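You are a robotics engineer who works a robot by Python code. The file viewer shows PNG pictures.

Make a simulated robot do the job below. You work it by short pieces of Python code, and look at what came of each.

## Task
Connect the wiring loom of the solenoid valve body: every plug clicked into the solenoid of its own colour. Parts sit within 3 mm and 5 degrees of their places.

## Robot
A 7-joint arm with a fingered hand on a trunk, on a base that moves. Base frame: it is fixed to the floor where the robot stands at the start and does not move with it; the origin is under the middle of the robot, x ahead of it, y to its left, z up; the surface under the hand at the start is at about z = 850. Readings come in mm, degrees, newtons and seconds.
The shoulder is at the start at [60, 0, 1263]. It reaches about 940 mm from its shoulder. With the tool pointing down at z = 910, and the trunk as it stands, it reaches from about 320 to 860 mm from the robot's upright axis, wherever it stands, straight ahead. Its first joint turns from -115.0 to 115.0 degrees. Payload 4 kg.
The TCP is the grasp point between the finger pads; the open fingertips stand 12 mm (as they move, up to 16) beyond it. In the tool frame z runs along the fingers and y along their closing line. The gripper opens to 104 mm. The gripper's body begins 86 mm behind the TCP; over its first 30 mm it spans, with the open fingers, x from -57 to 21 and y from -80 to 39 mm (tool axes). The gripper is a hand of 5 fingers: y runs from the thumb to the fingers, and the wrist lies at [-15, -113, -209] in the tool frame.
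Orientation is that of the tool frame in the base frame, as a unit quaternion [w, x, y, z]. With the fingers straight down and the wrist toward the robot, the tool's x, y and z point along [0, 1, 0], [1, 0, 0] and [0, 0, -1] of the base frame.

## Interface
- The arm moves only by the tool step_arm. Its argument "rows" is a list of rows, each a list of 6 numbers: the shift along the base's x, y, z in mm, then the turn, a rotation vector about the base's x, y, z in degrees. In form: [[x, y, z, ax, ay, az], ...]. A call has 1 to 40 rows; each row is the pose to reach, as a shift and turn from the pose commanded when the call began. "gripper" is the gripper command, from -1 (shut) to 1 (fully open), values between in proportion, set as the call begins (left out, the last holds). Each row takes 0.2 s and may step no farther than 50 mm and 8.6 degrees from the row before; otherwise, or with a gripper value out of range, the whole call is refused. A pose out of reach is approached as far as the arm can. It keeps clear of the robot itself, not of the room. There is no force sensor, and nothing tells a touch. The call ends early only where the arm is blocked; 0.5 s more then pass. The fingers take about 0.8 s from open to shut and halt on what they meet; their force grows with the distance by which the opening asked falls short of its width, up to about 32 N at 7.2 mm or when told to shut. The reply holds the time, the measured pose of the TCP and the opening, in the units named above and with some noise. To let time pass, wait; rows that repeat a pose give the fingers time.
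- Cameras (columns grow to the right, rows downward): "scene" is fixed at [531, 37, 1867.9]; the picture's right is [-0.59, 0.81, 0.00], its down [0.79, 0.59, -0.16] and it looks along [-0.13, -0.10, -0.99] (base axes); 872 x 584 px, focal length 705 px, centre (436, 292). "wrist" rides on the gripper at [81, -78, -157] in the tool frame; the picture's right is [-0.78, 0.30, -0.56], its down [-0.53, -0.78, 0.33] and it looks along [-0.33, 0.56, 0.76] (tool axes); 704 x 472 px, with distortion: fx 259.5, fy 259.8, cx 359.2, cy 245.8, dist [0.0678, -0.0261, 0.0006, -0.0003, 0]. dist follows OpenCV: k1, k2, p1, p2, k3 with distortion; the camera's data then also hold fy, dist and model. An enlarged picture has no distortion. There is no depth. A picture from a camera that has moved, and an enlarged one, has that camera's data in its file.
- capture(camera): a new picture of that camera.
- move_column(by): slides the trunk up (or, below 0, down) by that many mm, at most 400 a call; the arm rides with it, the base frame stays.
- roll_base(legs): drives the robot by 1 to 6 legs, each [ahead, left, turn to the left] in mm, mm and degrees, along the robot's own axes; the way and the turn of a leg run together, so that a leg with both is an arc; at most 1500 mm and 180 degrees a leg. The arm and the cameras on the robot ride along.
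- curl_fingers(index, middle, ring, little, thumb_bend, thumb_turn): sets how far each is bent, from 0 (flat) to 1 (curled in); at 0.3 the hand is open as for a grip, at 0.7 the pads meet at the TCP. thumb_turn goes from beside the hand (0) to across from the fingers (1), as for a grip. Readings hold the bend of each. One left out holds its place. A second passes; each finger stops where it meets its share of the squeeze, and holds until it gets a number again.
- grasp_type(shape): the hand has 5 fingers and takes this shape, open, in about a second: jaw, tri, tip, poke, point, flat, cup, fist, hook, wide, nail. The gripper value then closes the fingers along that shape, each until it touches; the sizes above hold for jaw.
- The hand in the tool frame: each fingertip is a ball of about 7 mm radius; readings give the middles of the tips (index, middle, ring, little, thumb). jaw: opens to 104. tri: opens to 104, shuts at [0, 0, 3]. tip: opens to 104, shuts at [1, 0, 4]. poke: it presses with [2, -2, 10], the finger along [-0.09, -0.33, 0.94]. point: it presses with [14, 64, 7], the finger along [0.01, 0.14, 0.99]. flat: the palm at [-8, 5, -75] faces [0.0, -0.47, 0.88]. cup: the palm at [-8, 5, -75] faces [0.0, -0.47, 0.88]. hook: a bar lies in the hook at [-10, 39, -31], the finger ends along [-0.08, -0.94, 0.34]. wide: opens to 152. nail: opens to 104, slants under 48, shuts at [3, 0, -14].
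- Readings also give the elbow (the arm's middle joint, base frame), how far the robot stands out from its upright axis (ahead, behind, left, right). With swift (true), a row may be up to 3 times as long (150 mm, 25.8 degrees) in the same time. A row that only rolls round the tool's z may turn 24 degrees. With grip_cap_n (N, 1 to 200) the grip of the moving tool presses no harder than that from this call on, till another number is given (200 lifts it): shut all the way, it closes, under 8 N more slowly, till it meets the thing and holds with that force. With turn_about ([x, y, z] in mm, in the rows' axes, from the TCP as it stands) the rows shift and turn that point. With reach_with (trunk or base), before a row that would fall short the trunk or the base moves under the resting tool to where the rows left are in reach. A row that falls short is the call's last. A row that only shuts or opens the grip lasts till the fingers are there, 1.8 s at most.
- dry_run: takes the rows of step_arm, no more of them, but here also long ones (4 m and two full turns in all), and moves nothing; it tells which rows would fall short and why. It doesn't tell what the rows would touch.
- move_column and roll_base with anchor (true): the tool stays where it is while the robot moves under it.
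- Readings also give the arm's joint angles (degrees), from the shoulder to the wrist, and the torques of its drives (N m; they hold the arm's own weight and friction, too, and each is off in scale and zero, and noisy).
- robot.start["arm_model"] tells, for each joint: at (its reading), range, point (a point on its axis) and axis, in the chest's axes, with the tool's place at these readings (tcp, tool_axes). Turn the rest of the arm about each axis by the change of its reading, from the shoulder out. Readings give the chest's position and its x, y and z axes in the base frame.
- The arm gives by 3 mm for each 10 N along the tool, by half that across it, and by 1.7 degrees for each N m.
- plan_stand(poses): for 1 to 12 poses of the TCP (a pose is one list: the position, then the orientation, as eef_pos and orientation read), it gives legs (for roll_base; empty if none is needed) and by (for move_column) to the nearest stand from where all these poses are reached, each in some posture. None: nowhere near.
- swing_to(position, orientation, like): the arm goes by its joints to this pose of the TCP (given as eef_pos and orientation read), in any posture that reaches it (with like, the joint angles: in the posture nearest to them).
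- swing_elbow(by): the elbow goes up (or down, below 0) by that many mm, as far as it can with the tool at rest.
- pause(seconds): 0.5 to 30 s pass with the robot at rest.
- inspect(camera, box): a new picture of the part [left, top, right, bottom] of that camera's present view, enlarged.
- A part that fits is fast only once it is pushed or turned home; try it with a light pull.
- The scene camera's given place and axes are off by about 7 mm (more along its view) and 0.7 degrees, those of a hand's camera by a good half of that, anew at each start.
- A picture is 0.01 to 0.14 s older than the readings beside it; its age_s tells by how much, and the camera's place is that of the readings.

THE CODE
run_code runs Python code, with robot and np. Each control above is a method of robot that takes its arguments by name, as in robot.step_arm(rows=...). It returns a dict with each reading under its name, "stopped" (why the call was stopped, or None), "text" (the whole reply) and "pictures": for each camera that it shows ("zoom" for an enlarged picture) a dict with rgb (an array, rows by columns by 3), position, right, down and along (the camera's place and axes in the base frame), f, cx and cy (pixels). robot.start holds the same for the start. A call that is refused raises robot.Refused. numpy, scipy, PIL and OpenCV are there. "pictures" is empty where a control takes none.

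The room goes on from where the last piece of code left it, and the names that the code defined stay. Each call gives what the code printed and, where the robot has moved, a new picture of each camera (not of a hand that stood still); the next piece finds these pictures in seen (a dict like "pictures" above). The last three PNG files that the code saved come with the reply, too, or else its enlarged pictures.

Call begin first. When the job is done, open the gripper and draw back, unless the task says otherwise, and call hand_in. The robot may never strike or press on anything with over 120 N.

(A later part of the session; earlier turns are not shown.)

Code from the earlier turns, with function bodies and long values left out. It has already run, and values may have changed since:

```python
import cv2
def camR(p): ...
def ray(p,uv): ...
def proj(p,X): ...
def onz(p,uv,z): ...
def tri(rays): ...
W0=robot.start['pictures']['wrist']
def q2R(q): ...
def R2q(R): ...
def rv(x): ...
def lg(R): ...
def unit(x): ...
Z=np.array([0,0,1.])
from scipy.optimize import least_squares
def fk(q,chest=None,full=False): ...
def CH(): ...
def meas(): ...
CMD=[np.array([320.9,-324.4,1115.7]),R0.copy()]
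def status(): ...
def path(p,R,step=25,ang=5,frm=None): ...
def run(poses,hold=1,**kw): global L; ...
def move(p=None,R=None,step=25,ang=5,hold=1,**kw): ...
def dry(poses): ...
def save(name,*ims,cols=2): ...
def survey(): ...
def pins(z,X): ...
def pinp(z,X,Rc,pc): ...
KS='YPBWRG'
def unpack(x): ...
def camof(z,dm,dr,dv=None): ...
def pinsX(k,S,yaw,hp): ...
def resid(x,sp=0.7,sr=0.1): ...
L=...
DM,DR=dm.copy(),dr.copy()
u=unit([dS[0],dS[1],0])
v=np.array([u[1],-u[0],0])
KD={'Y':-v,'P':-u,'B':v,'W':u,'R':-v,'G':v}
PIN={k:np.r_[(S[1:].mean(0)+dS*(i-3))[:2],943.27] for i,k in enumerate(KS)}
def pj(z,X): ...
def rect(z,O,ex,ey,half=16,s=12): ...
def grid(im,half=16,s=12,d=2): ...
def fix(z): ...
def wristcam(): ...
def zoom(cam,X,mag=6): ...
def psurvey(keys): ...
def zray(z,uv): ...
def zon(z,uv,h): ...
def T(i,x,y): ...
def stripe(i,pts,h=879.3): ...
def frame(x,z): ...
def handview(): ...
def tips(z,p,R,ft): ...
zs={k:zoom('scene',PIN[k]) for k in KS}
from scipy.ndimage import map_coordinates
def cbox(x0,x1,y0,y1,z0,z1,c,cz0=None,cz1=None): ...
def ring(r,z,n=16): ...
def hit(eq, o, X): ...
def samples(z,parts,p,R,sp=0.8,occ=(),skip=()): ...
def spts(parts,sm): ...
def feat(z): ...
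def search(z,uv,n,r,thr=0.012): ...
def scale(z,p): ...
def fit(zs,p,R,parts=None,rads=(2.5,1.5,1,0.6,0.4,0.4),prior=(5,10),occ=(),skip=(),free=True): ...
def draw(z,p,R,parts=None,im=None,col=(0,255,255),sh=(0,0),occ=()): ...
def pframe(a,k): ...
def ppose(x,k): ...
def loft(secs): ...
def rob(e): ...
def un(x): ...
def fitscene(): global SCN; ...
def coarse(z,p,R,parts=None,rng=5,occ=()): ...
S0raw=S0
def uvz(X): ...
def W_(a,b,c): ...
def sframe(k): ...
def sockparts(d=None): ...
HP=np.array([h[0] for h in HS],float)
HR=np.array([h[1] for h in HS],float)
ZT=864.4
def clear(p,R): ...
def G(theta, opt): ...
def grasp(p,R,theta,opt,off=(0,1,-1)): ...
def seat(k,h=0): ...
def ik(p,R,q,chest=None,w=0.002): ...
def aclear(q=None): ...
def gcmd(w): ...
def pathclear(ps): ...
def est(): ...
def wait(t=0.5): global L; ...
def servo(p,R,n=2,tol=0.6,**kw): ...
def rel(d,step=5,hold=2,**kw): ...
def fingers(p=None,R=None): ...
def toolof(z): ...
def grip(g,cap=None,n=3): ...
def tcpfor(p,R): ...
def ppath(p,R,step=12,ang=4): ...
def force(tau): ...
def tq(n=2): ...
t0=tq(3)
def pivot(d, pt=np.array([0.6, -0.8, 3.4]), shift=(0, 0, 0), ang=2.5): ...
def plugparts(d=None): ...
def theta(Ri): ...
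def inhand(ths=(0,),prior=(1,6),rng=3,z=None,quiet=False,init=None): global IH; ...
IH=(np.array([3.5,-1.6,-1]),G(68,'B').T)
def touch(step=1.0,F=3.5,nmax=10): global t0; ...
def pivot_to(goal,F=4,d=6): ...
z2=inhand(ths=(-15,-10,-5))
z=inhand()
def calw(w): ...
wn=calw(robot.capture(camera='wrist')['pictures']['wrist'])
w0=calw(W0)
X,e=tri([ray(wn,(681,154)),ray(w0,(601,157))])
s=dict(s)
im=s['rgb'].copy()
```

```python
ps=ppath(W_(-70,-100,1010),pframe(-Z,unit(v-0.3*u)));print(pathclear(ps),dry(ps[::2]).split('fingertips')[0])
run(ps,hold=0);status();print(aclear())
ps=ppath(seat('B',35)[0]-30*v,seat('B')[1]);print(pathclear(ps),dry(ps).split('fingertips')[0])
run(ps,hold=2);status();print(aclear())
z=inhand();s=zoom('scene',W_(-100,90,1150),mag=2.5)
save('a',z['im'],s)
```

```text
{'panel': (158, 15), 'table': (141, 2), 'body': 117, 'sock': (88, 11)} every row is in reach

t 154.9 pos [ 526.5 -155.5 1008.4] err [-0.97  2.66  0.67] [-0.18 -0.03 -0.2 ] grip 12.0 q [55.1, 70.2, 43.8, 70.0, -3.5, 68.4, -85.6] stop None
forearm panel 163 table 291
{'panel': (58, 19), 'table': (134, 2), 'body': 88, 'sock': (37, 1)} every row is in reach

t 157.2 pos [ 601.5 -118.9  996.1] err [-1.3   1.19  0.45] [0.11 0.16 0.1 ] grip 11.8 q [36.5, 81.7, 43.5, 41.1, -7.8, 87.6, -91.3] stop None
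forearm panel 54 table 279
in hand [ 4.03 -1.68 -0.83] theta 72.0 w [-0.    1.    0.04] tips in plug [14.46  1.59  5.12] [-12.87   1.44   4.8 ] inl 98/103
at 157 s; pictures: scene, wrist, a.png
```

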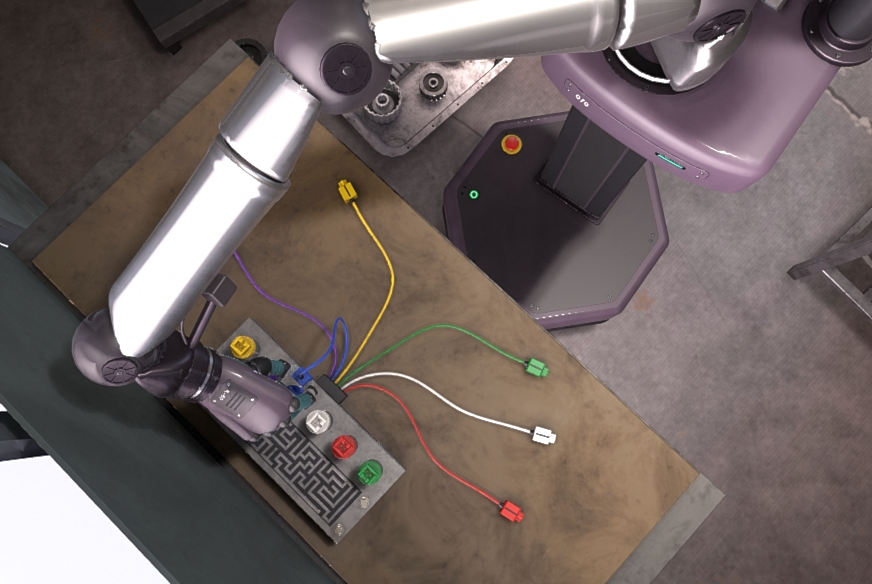

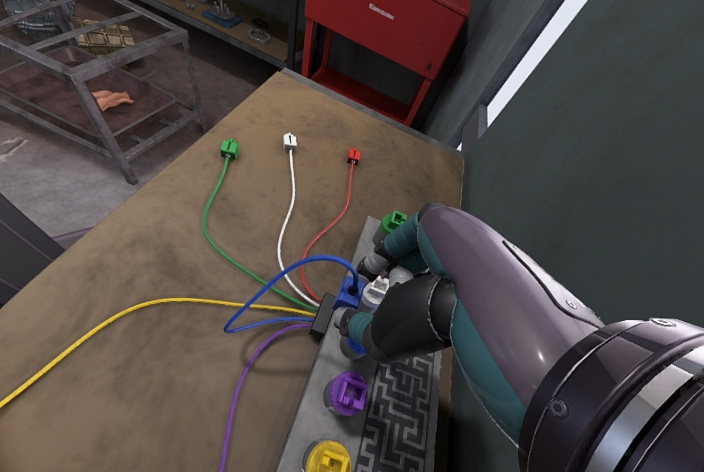

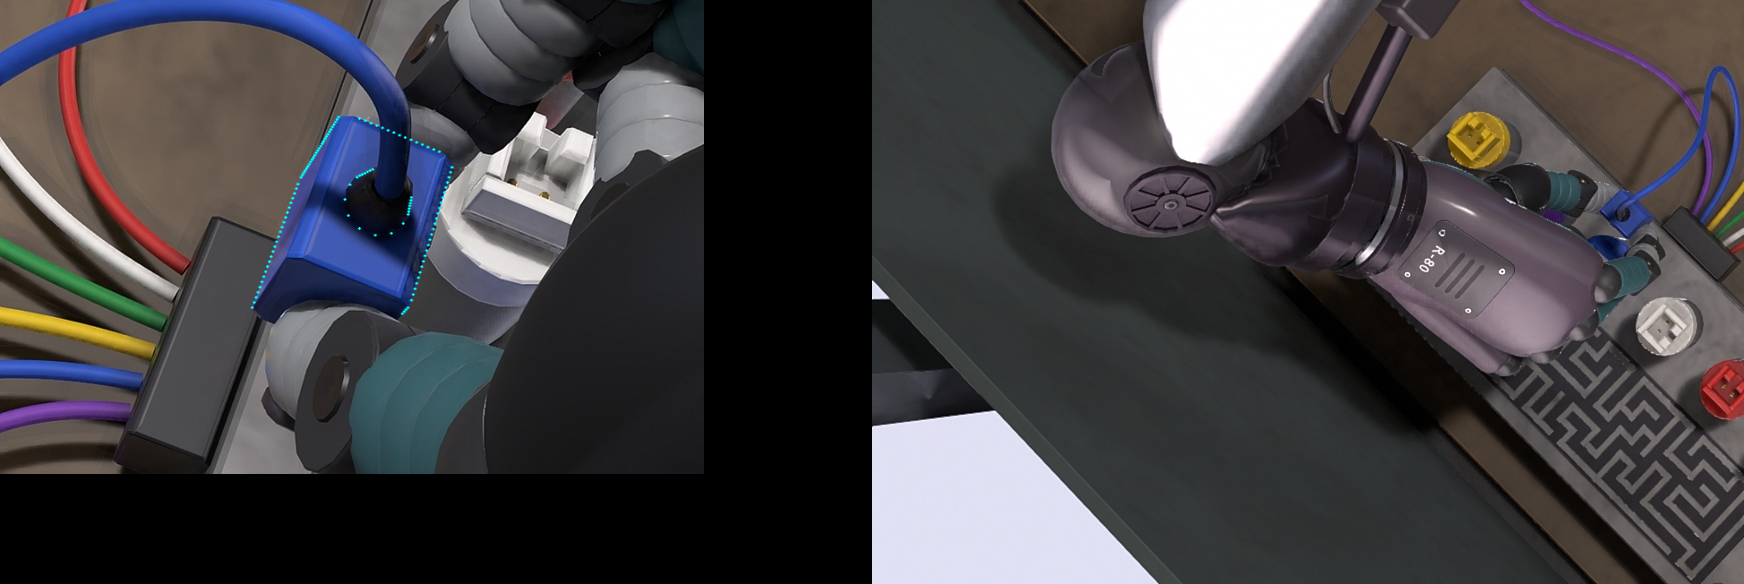

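```python
def handocc(tp,tR): return fingers(tp,tR)+[(tp+tR@c,r) for c,r in zip(HP[3:],HR[3:])]+[(tp+tR@np.array(c),r) for c,r in (((0,10,-95),25),((-25,15,-90),25),((0,-45,-130),32),((-20,-40,-130),30))]
def refcam(zs,occ=(),sp=0.8,sr=0.1,rads=(1.5,1,0.6,0.4)):
    parts=sockparts();Rc0,pc0=zs[0]['Rc'].copy(),zs[0]['pc'].copy();x=np.zeros(6);piv=np.mean([PIN[z['k']] for z in zs],0)
    def cam(x): D=rv(x[3:]);return D@Rc0,piv+D@(pc0-piv)+x[:3]
    for r in rads:
        ob=[]
        for z in zs:
            z['Rc'],z['pc']=cam(x);p,R=PIN[z['k']],sframe(z['k'])
            sm=samples(z,parts,p,R,occ=occ)
            if len(sm)<5: continue
            X=p+spts(parts,sm)@R.T;n=np.array([s[4] for s in sm]);sc=scale(z,p)
            q,ok=search(z,pj(z,X),n,max(2,r*sc));ob.append((z,X[ok],q[ok],n[ok],sc))
        def f(x):
            Rc,pc=cam(x);return np.concatenate([((pinp(z,X,Rc,pc)-q)*n).sum(1)/sc for z,X,q,n,sc in ob])
        s=least_squares(lambda x:np.r_[rob(f(x)/(0.08+0.1*r))*0.5,x[:3]/sp,x[3:]/sr],x);x=s.x
    e=f(x)
    for z in zs: z['Rc'],z['pc']=cam(x)
    return cam(x),x,'%d/%d'%((np.abs(e)<0.2).sum(),len(e))
zz=[]
for k in KS: z=zs[k];z['k']=k;fix(z);zz.append(z)
SCNL,xs,inf=refcam(zz,sp=1.5,sr=0.1);print(xs,inf)
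save('b',*[draw(z,PIN[z['k']],sframe(z['k']),parts=sockparts())[192:392,336:536] for z in zz],cols=6)
def align(k,keys,usescene=True,ths=(0,),extra=()):
    z=inhand(ths=ths);tp,tR=toolof(z);occ=handocc(tp,tR)+[(z['plug'][0],14.5)]+list(extra)
    zw=[]
    for kk in keys:
        y=zoom('wrist',PIN[kk],mag=5 if kk!=k else 6);y['k']=kk;zw.append(y)
    (Rc,pc),x,inf=refcam(zw,occ);print('cam corr',x,inf)
    D=Rc@z['Rc'].T;p=pc+D@(z['plug'][0]-z['pc']);R=D@z['plug'][1];z['Rc'],z['pc']=Rc,pc
    tp2=pc+D@(tp-(z['position']+camR(z)@DM));tR2=D@tR
    ps,Rs=seat(k)
    def rep(n,p,R): print(n,'centre(w,k,up)',(Rs.T@(p-ps))*[1,1,-1],'tip',(Rs.T@(p+R[:,2]*19-ps-Rs[:,2]*19))*[1,1,-1],'rot(w,k,a)',lg(Rs.T@R))
    rep('wrist',p,R);ims=[]
    s=zoom('scene',p);s['Rc'],s['pc']=SCNL;oc=handocc(tp2,tR2)
    if usescene:
        p,R,inf=fit([z,s],p,R,rads=(1.5,1,0.6,0.4),prior=(1.5,3),occ=oc,free=False);rep('both ',p,R);print(inf['inl'],inf['tot'],inf['sd'])
    im=draw(z,p,R,occ=oc);im=draw(z,PIN[k],sframe(k),parts=sockparts(),im=im,col=(255,255,0),occ=occ)
    im2=draw(s,p,R,occ=oc);im2=draw(s,PIN[k],sframe(k),parts=sockparts(),im=im2,col=(255,255,0),occ=occ)
    im2=cv2.resize(im2[174:410,260:612],None,fx=2,fy=2,interpolation=cv2.INTER_CUBIC)
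    save('a',im,im2,*[draw(y,PIN[y['k']],sframe(y['k']),parts=sockparts(),occ=occ) for y in zw if y['k']!=k][:2])
    global AL;AL=dict(p=p,R=R,tp=tp2,tR=tR2,z=z,s=s);return p,R
run(ppath(*seat('B',14),step=8),hold=3);status()
p,R=align('B','PYB')
```

```text
[ 0.43 -0.29 -5.4   0.07 -0.03 -0.16] 545/582
t 159.9 pos [ 632.8 -122.9  973.9] err [ 0.29  1.22 -1.05] [-0.19  0.15 -0.29] grip 11.8 q [29.4, 90.0, 43.0, 22.3, -8.1, 95.1, -93.3] stop None
in hand [ 3.89 -1.58 -0.6 ] theta 72.1 w [-0.    1.    0.04] tips in plug [14.37  1.53  4.82] [-12.96   1.38   4.57] inl 93/103
Traceback (most recent call last):
  File "code41", line 29, in align
    (Rc,pc),x,inf=refcam(zw,occ);print('cam corr',x,inf)
                  ~~~~~~^^^^^^^^
  File "code41", line 16, in refcam
    s=least_squares(lambda x:np.r_[rob(f(x)/(0.08+0.1*r))*0.5,x[:3]/sp,x[3:]/sr],x);x=s.x
  File "code41", line 16, in <lambda>
    s=least_squares(lambda x:np.r_[rob(f(x)/(0.08+0.1*r))*0.5,x[:3]/sp,x[3:]/sr],x);x=s.x
                                       ~^^^
  File "code41", line 15, in f
    Rc,pc=cam(x);return np.concatenate([((pinp(z,X,Rc,pc)-q)*n).sum(1)/sc for z,X,q,n,sc in ob])
                        ~~~~~~~~~~~~~~^^^^^^^^^^^^^^^^^^^^^^^^^^^^^^^^^^^^^^^^^^^^^^^^^^^^^^^^^^
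ValueError: need at least one array to concatenate
at 160 s; pictures: scene, wrist, b.png
```

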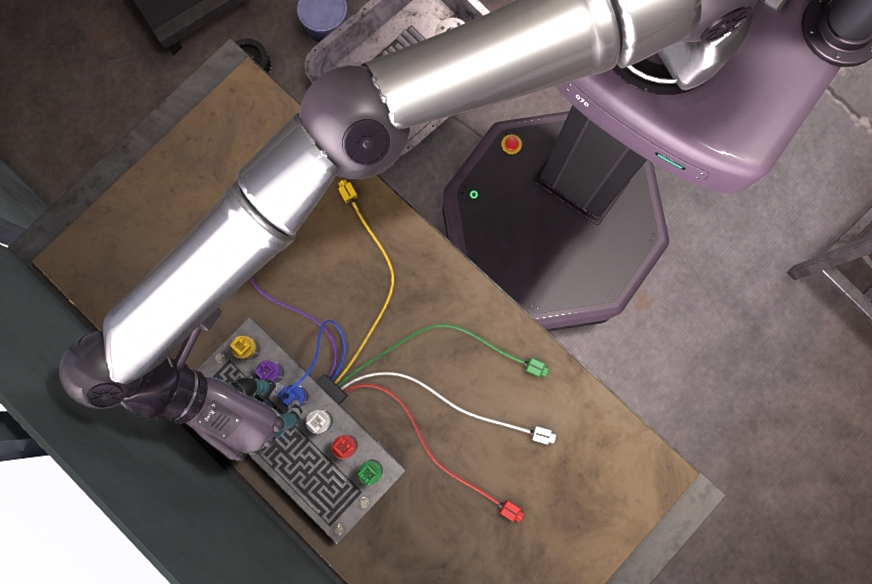

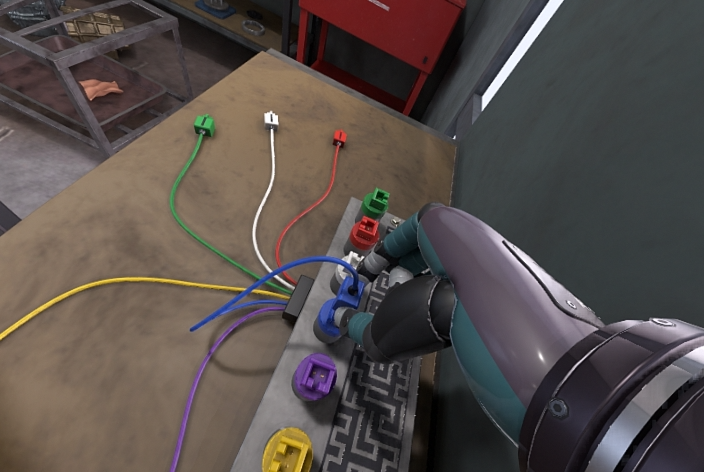

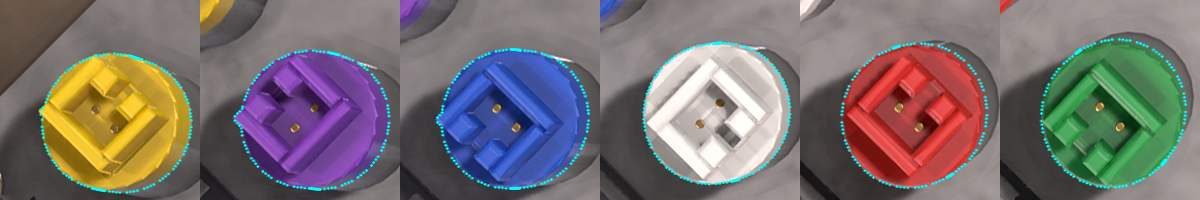

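```python
_samples=samples
def samples(z,parts,p,R,sp=0.8,occ=(),skip=()):
    occ=[(c,r) for c,r in occ if (c-z['pc'])@z['Rc'][:,2]>r*0.5 and np.linalg.norm(c-z['pc'])>r+25]
    return _samples(z,parts,p,R,sp,occ,skip)
p,R=align('B','PRGB')
```

```text
in hand [ 3.83 -1.52 -0.49] theta 72.1 w [-0.    1.    0.04] tips in plug [14.29  1.53  4.73] [-13.04   1.35   4.43] inl 92/103
cam corr [-0.7   0.24  0.38  0.08 -0.03  0.01] 95/140
wrist centre(w,k,up) [ 1.91  0.51 13.92] tip [ 1.86  0.44 13.92] rot(w,k,a) [ 0.2  -0.16  0.24]
both  centre(w,k,up) [ 1.59  0.42 14.44] tip [ 1.43  0.35 14.44] rot(w,k,a) [ 0.19 -0.47  0.48]
130 214 [0.04 0.01 0.06 0.08 0.24 0.12]
at 160 s; pictures: a.png
```

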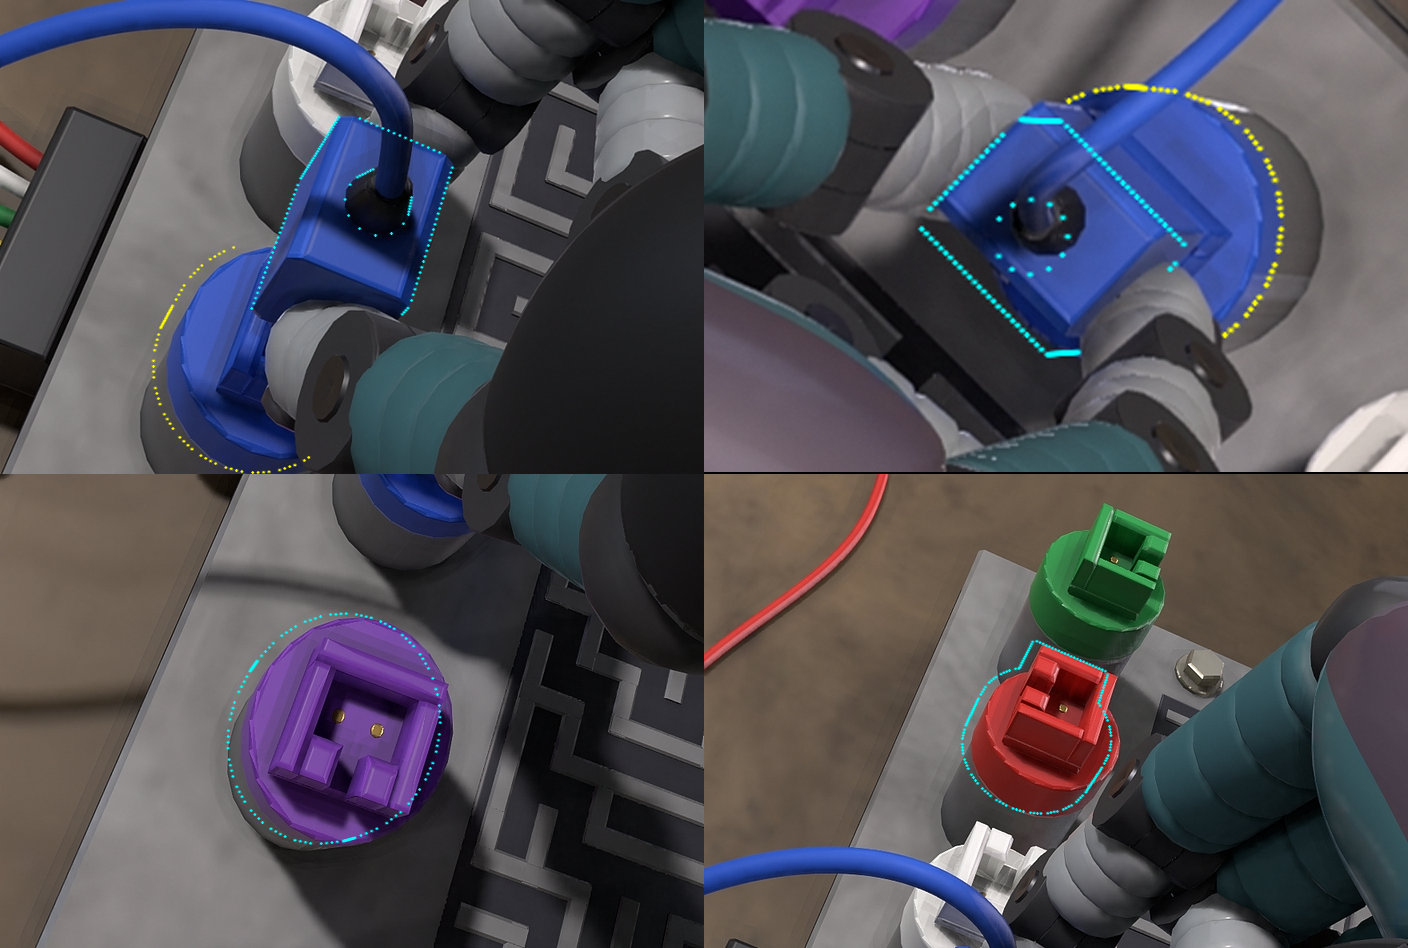

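```python
_refcam=refcam
def refcam(zs,occ=(),sp=1.2,sr=0.15,rads=(1.2,0.8,0.5,0.4)):
    ds=[]
    for z in zs:
        if len(samples(z,sockparts(),PIN[z['k']],sframe(z['k']),occ=occ))>45:
            ds.append(coarse(z,PIN[z['k']],sframe(z['k']),parts=sockparts(),rng=4,occ=occ)-PIN[z['k']])
    d=np.median(ds,0) if ds else np.zeros(3);pc0=zs[0]['pc'].copy()
    for z in zs: z['pc']=pc0-d
    c,x,inf=_refcam(zs,occ,sp,sr,rads);x=x.copy();x[:3]-=d;return c,x,inf
p,R=align('B','PRGB')
```

```text
in hand [ 3.85 -1.54 -0.52] theta 72.1 w [-0.    1.    0.04] tips in plug [14.31  1.52  4.77] [-13.02   1.38   4.46] inl 92/103
cam corr [-2.78  0.41  0.45  0.05 -0.03  0.04] 381/394
wrist centre(w,k,up) [ 1.8  -1.57 14.05] tip [ 1.75 -1.64 14.05] rot(w,k,a) [ 0.21 -0.15  0.28]
both  centre(w,k,up) [ 1.53 -1.83 14.4 ] tip [ 1.3  -2.22 14.41] rot(w,k,a) [ 1.15 -0.71  1.4 ]
111 213 [0.03 0.02 0.07 0.11 0.2  0.16]
at 160 s; pictures: a.png
```

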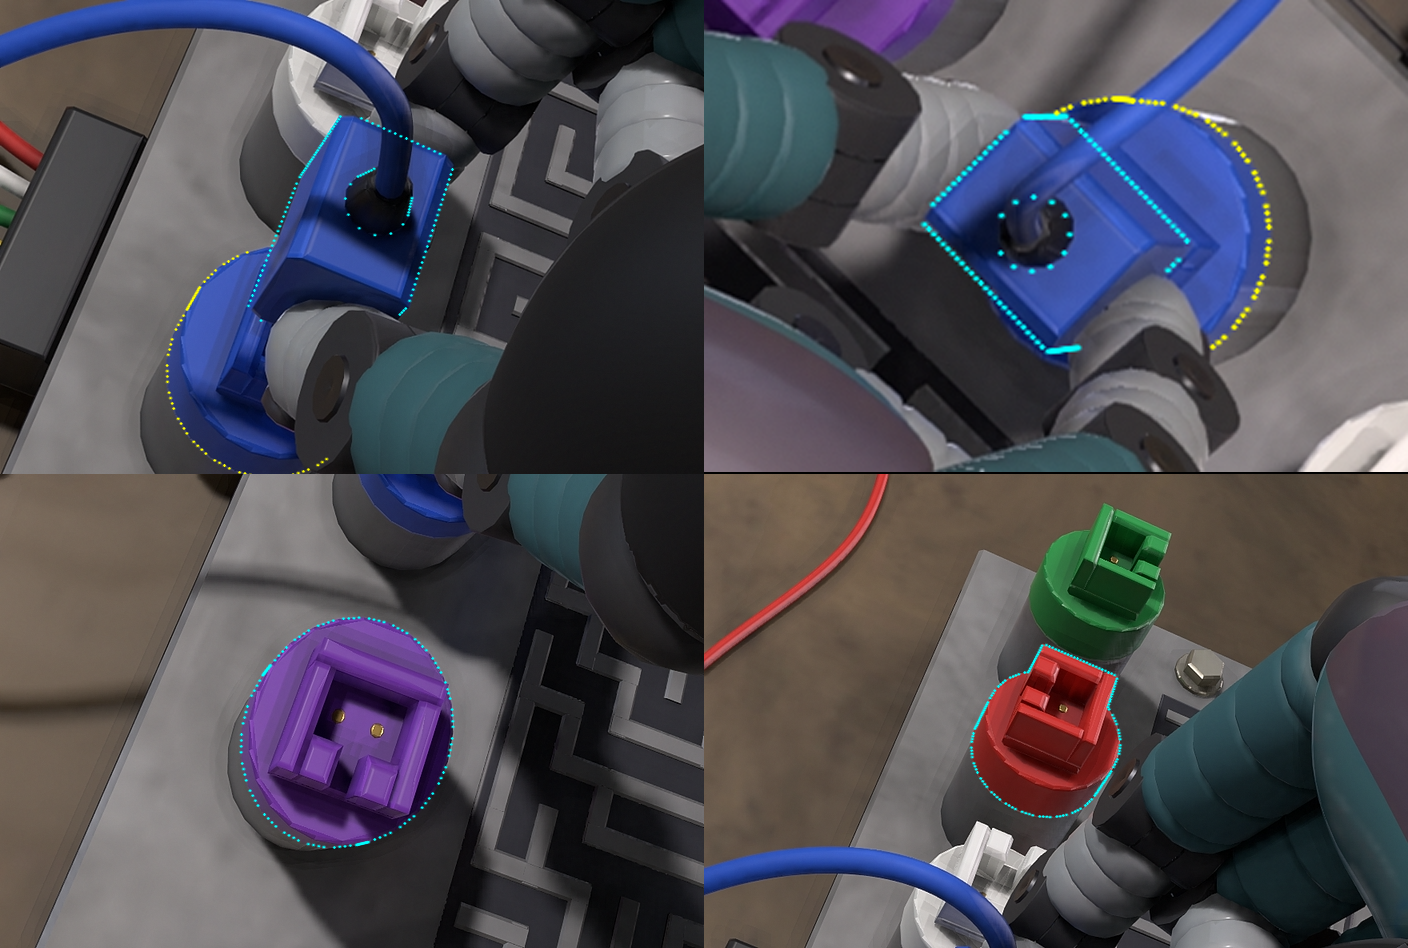

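```python
def correct(k,h,p,R,rot=True,step=2,hold=3):
    ps,Rs=seat(k,h);w=lg(Rs@R.T) if rot else np.zeros(3)
    c=CMD[0]+CMD[1]@IH[0];Rn=rv(w)@CMD[1]
    tip=p+R[:,2]*19
    d=ps-p if rot else (ps+Rs[:,2]*19-tip)
    return move(c+d-Rn@IH[0],Rn,step=step,ang=2,hold=hold)
correct('B',10.5,p,R,rot=False);status()
p,R=align('B','PRGB',usescene=False)
```

```text
t 161.2 pos [ 633.4 -125.1  970.5] err [-1.14  0.6  -0.54] [-0.19  0.15 -0.29] grip 11.8 q [28.8, 91.0, 42.9, 20.3, -8.1, 95.9, -93.8] stop None
in hand [ 4.35 -2.21 -1.13] theta 73.1 w [-0.03  1.    0.07] tips in plug [15.2   1.69  4.96] [-12.13   1.95   5.54] inl 84/103
cam corr [-1.25  1.64  0.93  0.13 -0.02  0.05] 379/396
wrist centre(w,k,up) [-0.73 -0.45 10.49] tip [-1.39 -0.88 10.5 ] rot(w,k,a) [ 1.28 -2.01  1.12]
at 161 s; pictures: scene, wrist, a.png
```

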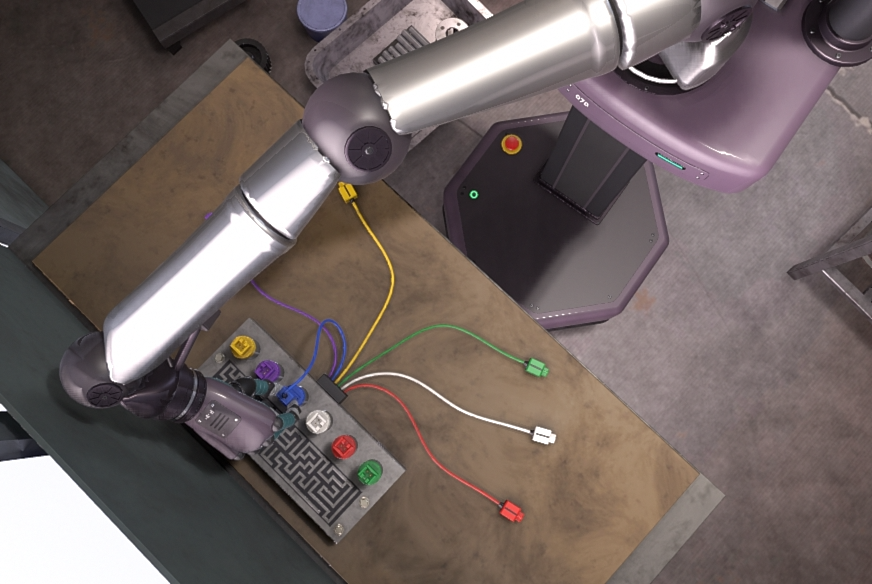

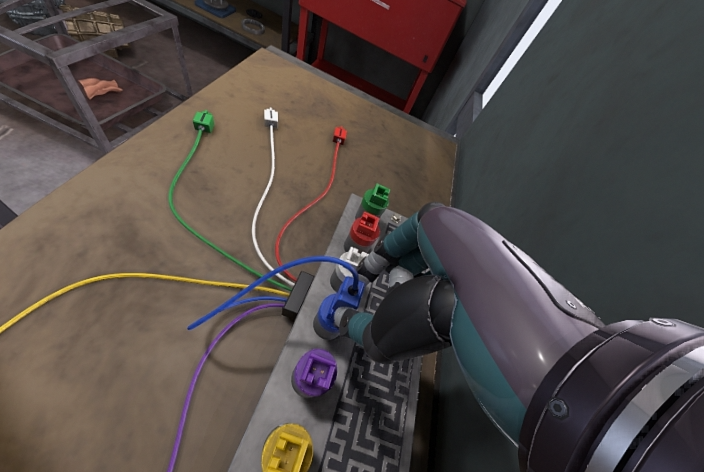

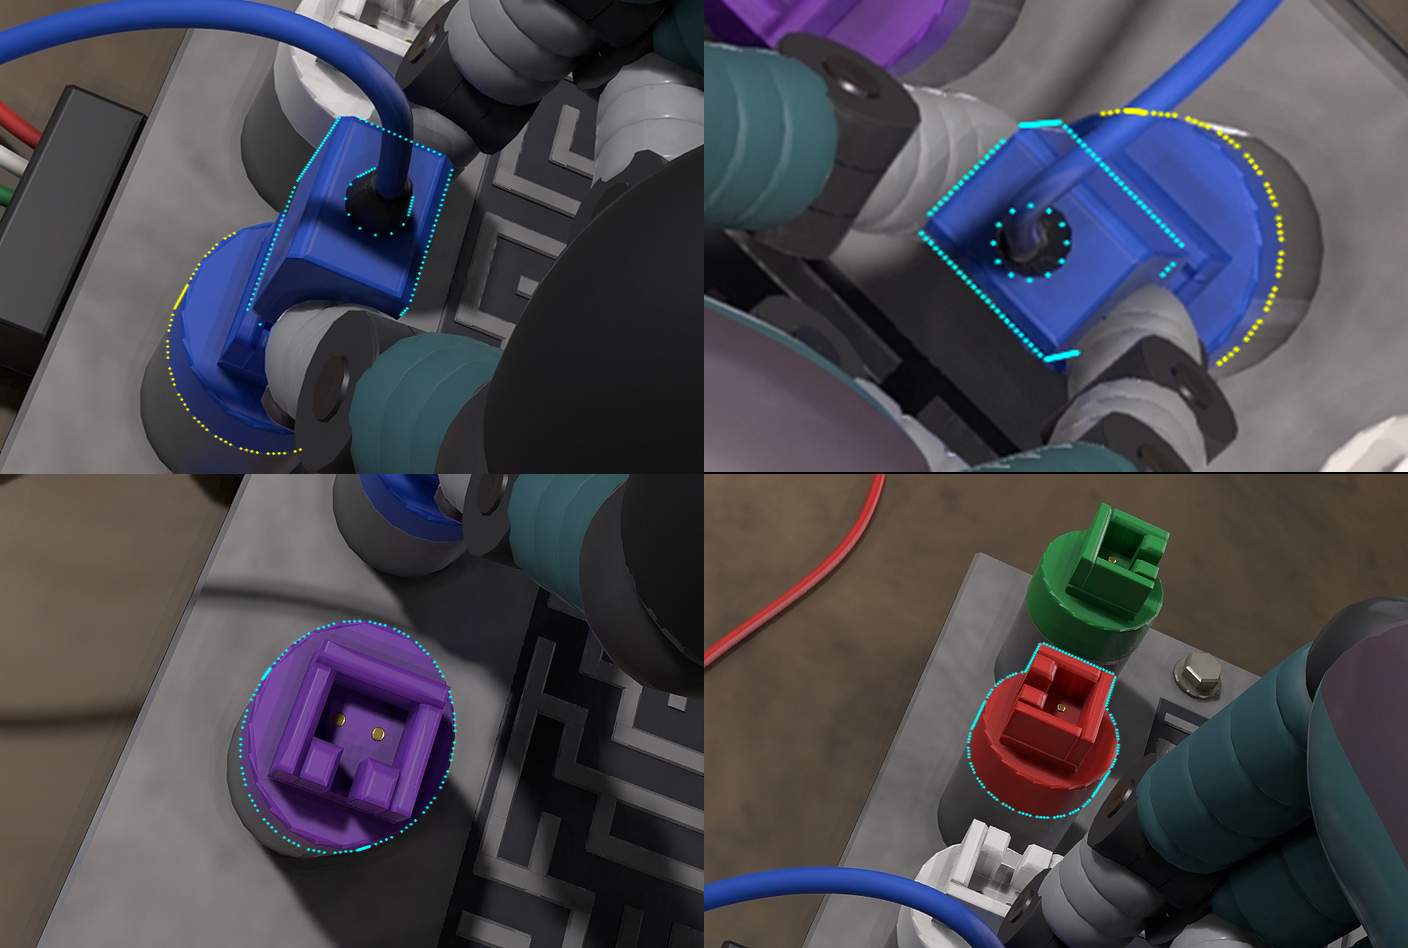

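```python
IH=(np.array([3.85,-1.54,-0.52]),rv([2.3,0,0])@G(72.1,'B').T);IHB=IH
print(IH[1][:,0])
def where(k,keys):
    # tool pose from the sockets in the wrist picture, plug by the frozen in-hand pose
    zw=[]
    for kk in keys:
        y=zoom('wrist',PIN[kk],mag=5);y['k']=kk;zw.append(y)
    tp,tR=toolof(zw[0]);Rc0,pc0=zw[0]['Rc'].copy(),zw[0]['pc'].copy()
    (Rc,pc),x,inf=refcam(zw,handocc(tp,tR)+[(tp+tR@IH[0],14.5)])
    D=Rc@Rc0.T;tp=pc+D@(tp-pc0);tR=D@tR;p,R=tp+tR@IH[0],tR@IH[1];ps,Rs=seat(k)
    z=zoom('wrist',p);z['Rc'],z['pc']=Rc,pc;z['occ']=fingers(tp,tR);z['plug']=(p,R)
    z['im']=draw(z,p,R,occ=z['occ'])
    z['txt']='centre %s tip %s rot %s %s'%((Rs.T@(p-ps))*[1,1,-1],((Rs.T@(p+R[:,2]*19-ps-Rs[:,2]*19))*[1,1,-1])[:2],lg(Rs.T@R),inf)
    return z
z=where('B','PRG');print(z['txt']);ims=[z['im']]
t0=tq(3);Rs=seat('B')[1]
for i in range(6):
    rel([0,0,-1.5],hold=2);f=force(tq(2)-t0);z=where('B','PRG');print(z['txt'],'F',(Rs.T@f)*[1,1,-1]);ims.append(z['im'])
    if f[2]>6: break
save('a',*[i[40:440,130:530] for i in ims],cols=4)
```

```text
[0.   1.   0.04]
centre [-0.04 -0.14  9.76] tip [-0.11 -0.22] rot [ 0.23 -0.2   0.12] 333/350
centre [0.37 0.34 8.05] tip [0.31 0.27] rot [ 0.19 -0.18  0.13] 333/350 F [ 0.3  -0.24 -0.18]
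centre [0.98 0.62 7.4 ] tip [0.94 0.56] rot [ 0.19 -0.12  0.11] 333/350 F [ 1.78 -0.1   0.86]
centre [0.85 0.39 6.53] tip [0.81 0.33] rot [ 0.16 -0.14  0.12] 334/350 F [2.7  0.38 2.11]
centre [0.72 0.31 5.5 ] tip [0.73 0.27] rot [ 0.13  0.03 -0.28] 328/349 F [2.82 0.2  3.53]
centre [0.75 0.24 5.17] tip [0.79 0.21] rot [ 0.1   0.13 -0.18] 330/349 F [ 2.77 -0.01  4.96]
centre [ 0.94 -0.26  4.66] tip [ 0.97 -0.27] rot [ 0.05  0.09 -0.18] 327/348 F [1.91 0.21 6.87]
at 171 s; pictures: scene, wrist, a.png
```

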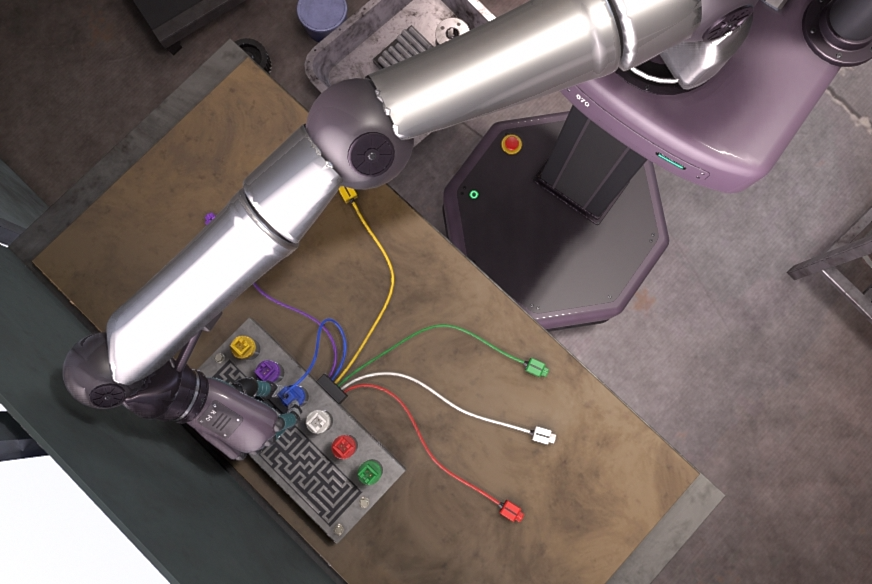

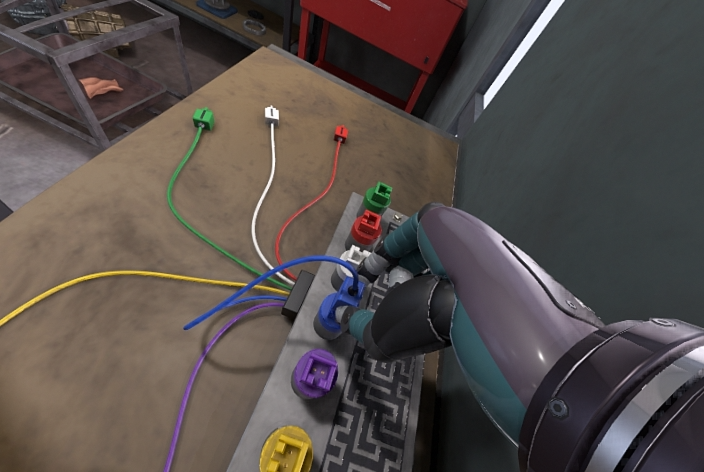

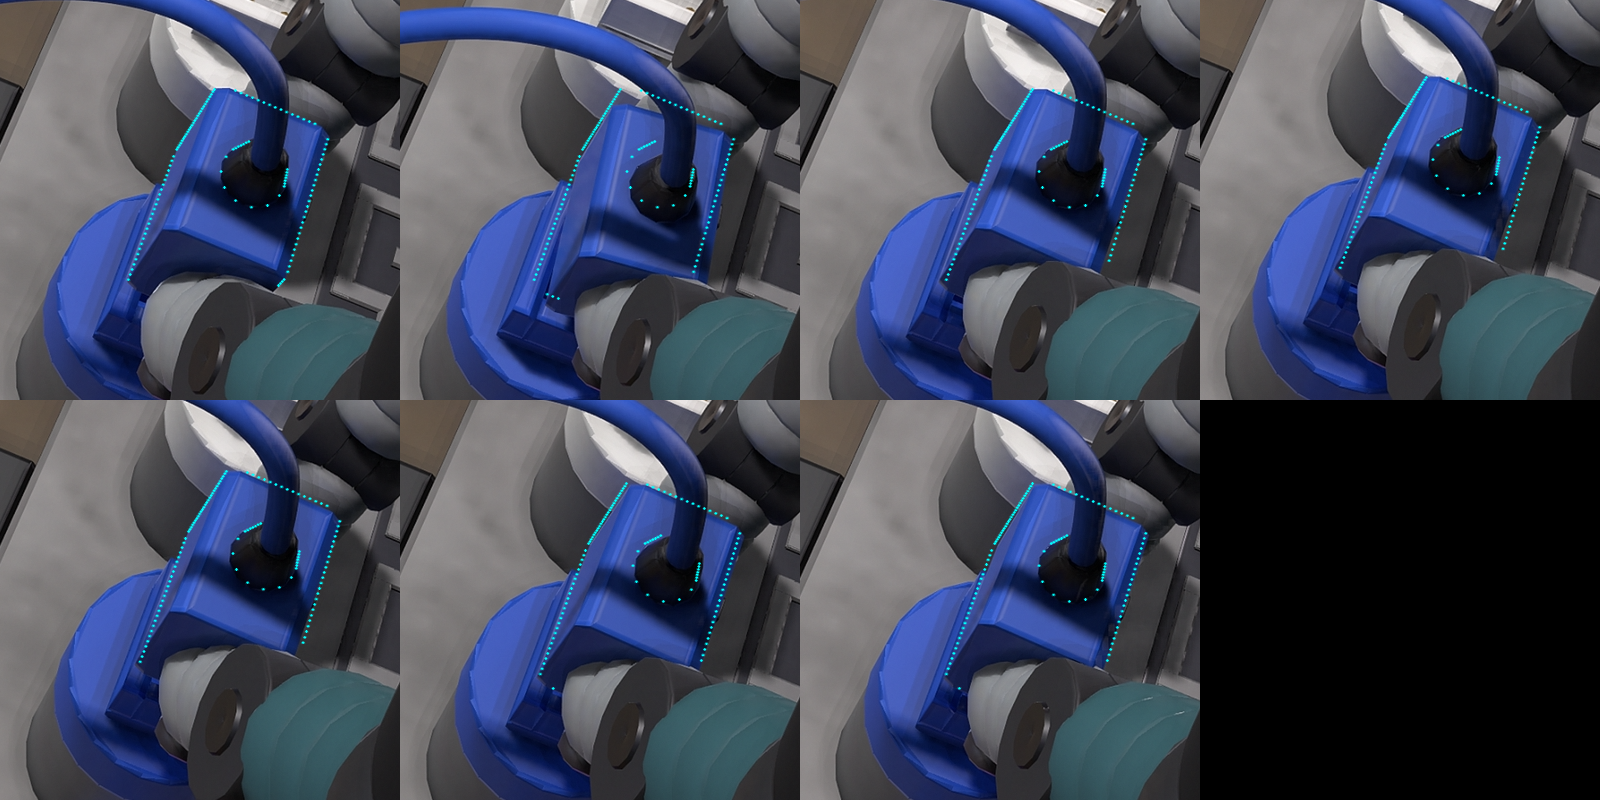

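```python
def big(z,X,half=24,out=700):
    c=pj(z,X)[0];s=out/(2*half*scale(z,X));M=np.array([[s,0,out/2-s*c[0]],[0,s,out/2-s*c[1]]])
    y=dict(z);y.pop('ft',None);y['rgb']=cv2.warpAffine(z['rgb'],M,(out,out),flags=cv2.INTER_CUBIC);y['f']=z['f']*s;y['cx']=z['cx']*s+M[0,2];y['cy']=z['cy']*s+M[1,2];return y
def gam(im,g=0.65): return (255*(im/255.)**g).astype(np.uint8)
z=where('B','PRG');s=zoom('scene',z['plug'][0]);s['Rc'],s['pc']=SCNL
zb,sb=big(z,seat('B')[0]),big(s,seat('B')[0])
print(L['grip_width'],L['fingertips'][0],L['fingertips'][4])
save('a',gam(zb['rgb']),gam(sb['rgb']),draw(zb,*seat('B',5)),draw(sb,*seat('B',5)))
```

```text
11.0 [0.7, 11.6, 3.0] [0.8, -12.6, 1.8]
at 171 s; pictures: a.png
```

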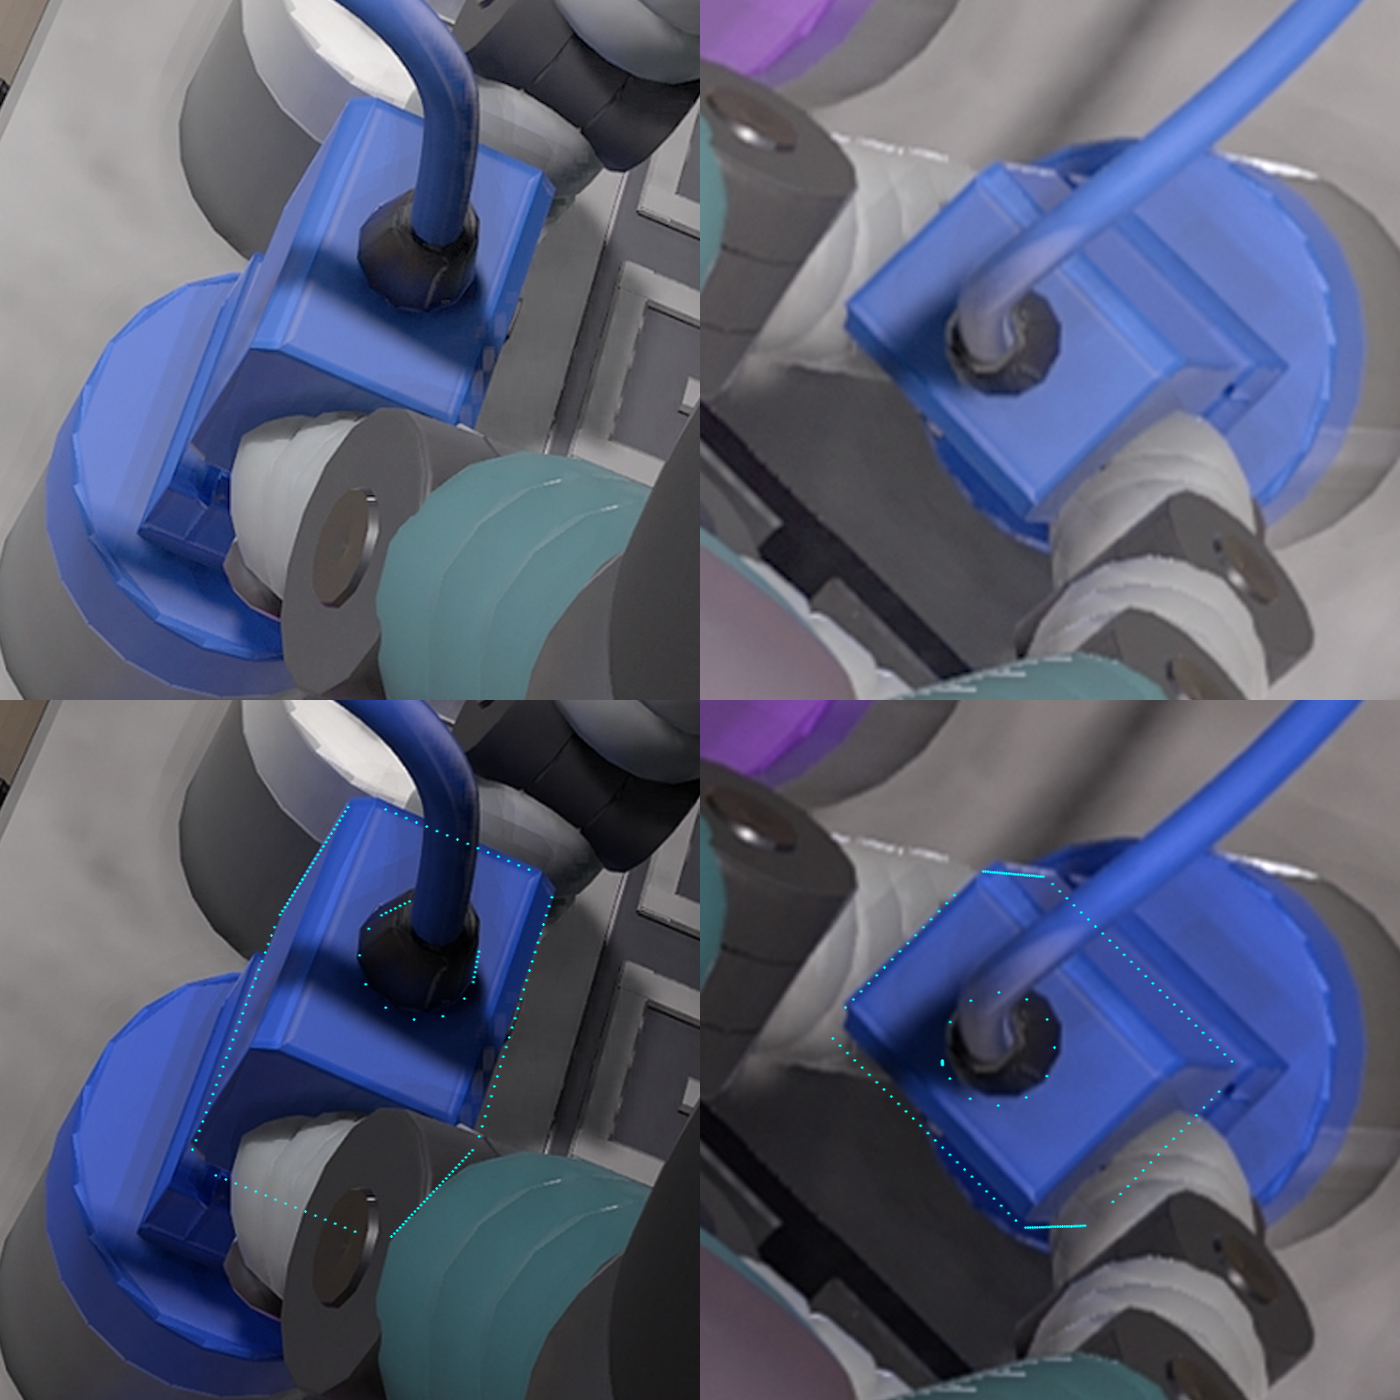

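```python
def depth(z,k,hs=np.arange(-1,12,0.25)):
    # plug assumed centred in the socket: find the height that fits the picture best
    F=cv2.GaussianBlur(feat(z),(0,0),1.2);gx=cv2.Sobel(F,-1,1,0);gy=cv2.Sobel(F,-1,0,1);parts=plugparts();best=(-1,)
    p,R=seat(k,3);sm=samples(z,parts,p,R,occ=z.get('occ',()),skip=(1,2));n=np.array([s[4] for s in sm]);X=spts(parts,sm)@R.T
    for h in hs:
        for dk in (-0.5,-0.25,0,0.25,0.5):
            uv=pj(z,seat(k,h)[0]+dk*KD[k]+X)
            g=np.stack([map_coordinates(gx[...,c],uv.T[::-1],order=1)*n[:,0]+map_coordinates(gy[...,c],uv.T[::-1],order=1)*n[:,1] for c in range(3)],1)
            e=np.minimum(np.linalg.norm(g,axis=1),0.35).mean()
            if e>best[0]: best=(e,h,dk)
    return float(best[1]),best[2],round(float(best[0]),2)
print(depth(z,'B'));ims=[]
for i in range(6):
    rel([0,0,-1.5],hold=2);f=force(tq(2)-t0);z=where('B','PRG');d=depth(z,'B');print(z['txt'],'F',(Rs.T@f)*[1,1,-1],d,L['grip_width']);ims.append(draw(z,*seat('B',d[0]),occ=z['occ']))
    if f[2]>19: break
save('a',*[i[40:440,130:530] for i in ims],cols=3)
```

```text
(5.75, -0.25, 0.29)
centre [1.   0.52 3.83] tip [1.02 0.5 ] rot [ 0.06  0.06 -0.16] 326/345 F [ 1.68 -0.68  8.01] (5.5, 0.5, 0.21) 11.0
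centre [0.94 0.17 3.02] tip [0.96 0.14] rot [ 0.08  0.07 -0.14] 326/346 F [ 1.36 -0.34 10.06] (4.5, 0.5, 0.27) 11.0
centre [0.74 0.46 2.2 ] tip [0.8  0.44] rot [ 0.08  0.17 -0.13] 324/347 F [ 2.25 -0.93 12.27] (6.25, 0.5, 0.17) 11.1
centre [ 0.87  0.09 -0.24] tip [0.9  0.05] rot [ 0.1   0.1  -0.14] 327/348 F [ 2.34 -0.94  9.02] (1.25, 0.5, 0.27) 11.1
centre [ 0.63  0.05 -1.67] tip [0.67 0.  ] rot [ 0.14  0.12 -0.08] 332/349 F [ 2.2  -1.27  9.7 ] (-1.0, 0, 0.24) 11.2
centre [ 0.89  0.25 -1.87] tip [0.9  0.21] rot [ 0.09  0.03 -0.07] 331/351 F [ 1.12 -1.09 11.69] (-0.5, 0, 0.24) 11.2
at 178 s; pictures: scene, wrist, a.png
```

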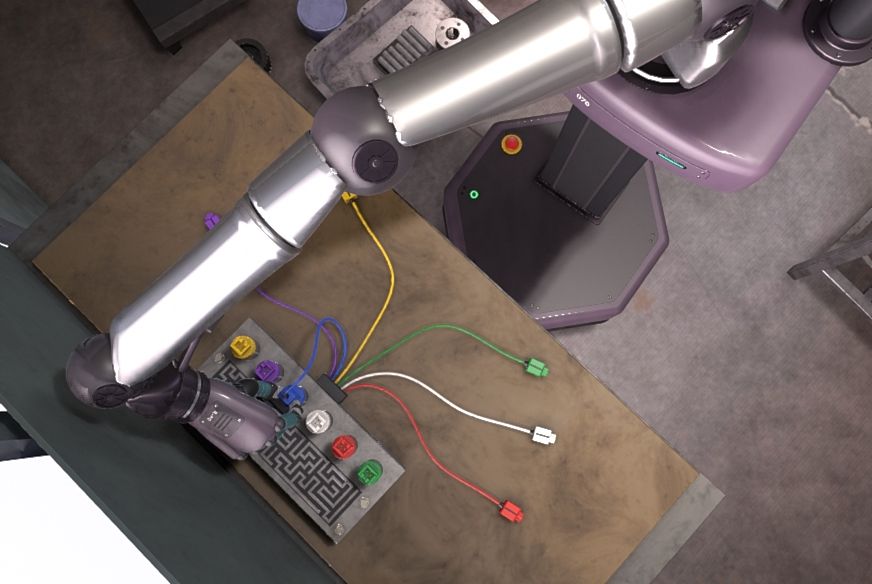

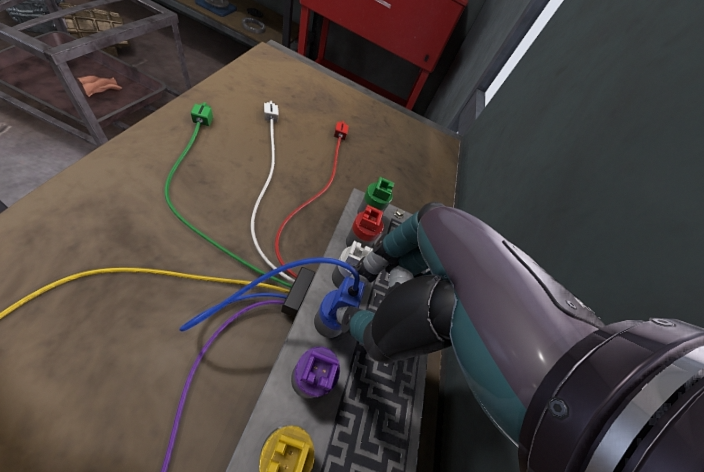

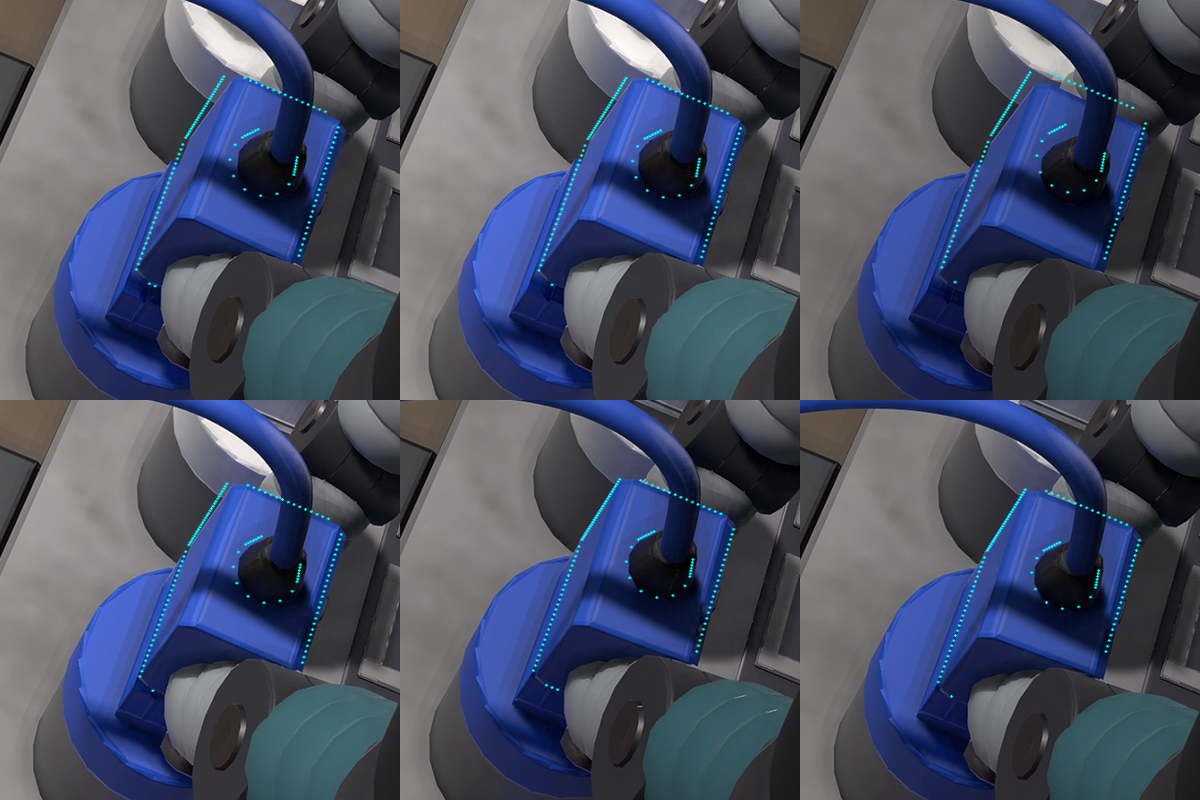

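```python
def show(k,keys):
    f=force(tq(2)-t0);z=where(k,keys);d=depth(z,k,np.arange(-2,10,0.25));print(z['txt'],'F',(seat(k)[1].T@f)*[1,1,-1],d,L['grip_width']);z['im']=draw(z,*seat(k,0),occ=z['occ']);return f,z
ims=[]
rel([0,0,-2.5],hold=2);f,z=show('B','PRG');ims.append(z['im'])
rel([0,0,8],step=2);f,z=show('B','PRG');ims.append(z['im'])
for i in range(5):
    rel([0,0,1.5],hold=2);f,z=show('B','PRG');ims.append(z['im'])
    if f[2]<-3.5: break
save('a',*[i[40:440,130:530] for i in ims],cols=4)
```

```text
centre [ 0.9   0.64 -2.33] tip [0.93 0.6 ] rot [ 0.14  0.09 -0.14] 332/347 F [ 1.75 -2.87 15.15] (-0.75, 0.25, 0.23) 11.3
centre [ 1.11 -0.19 -1.24] tip [ 1.12 -0.24] rot [ 0.16  0.04 -0.28] 332/351 F [ 2.9  -1.17  3.07] (-0.5, 0, 0.27) 11.5
centre [ 1.03 -0.34 -0.92] tip [ 1.03 -0.39] rot [ 0.15  0.03 -0.26] 329/350 F [ 3.11 -0.2  -0.64] (-0.5, 0, 0.28) 11.1
centre [ 1.   -0.02 -0.84] tip [ 1.01 -0.1 ] rot [ 0.24  0.04 -0.28] 329/351 F [ 3.02 -1.95 -1.5 ] (-0.75, 0.25, 0.27) 10.9
centre [ 0.73 -0.17 -0.43] tip [ 0.75 -0.24] rot [ 0.2   0.06 -0.28] 320/349 F [ 4.28 -1.33 -5.66] (-0.75, 0.25, 0.28) 10.9
at 185 s; pictures: scene, wrist, a.png
```

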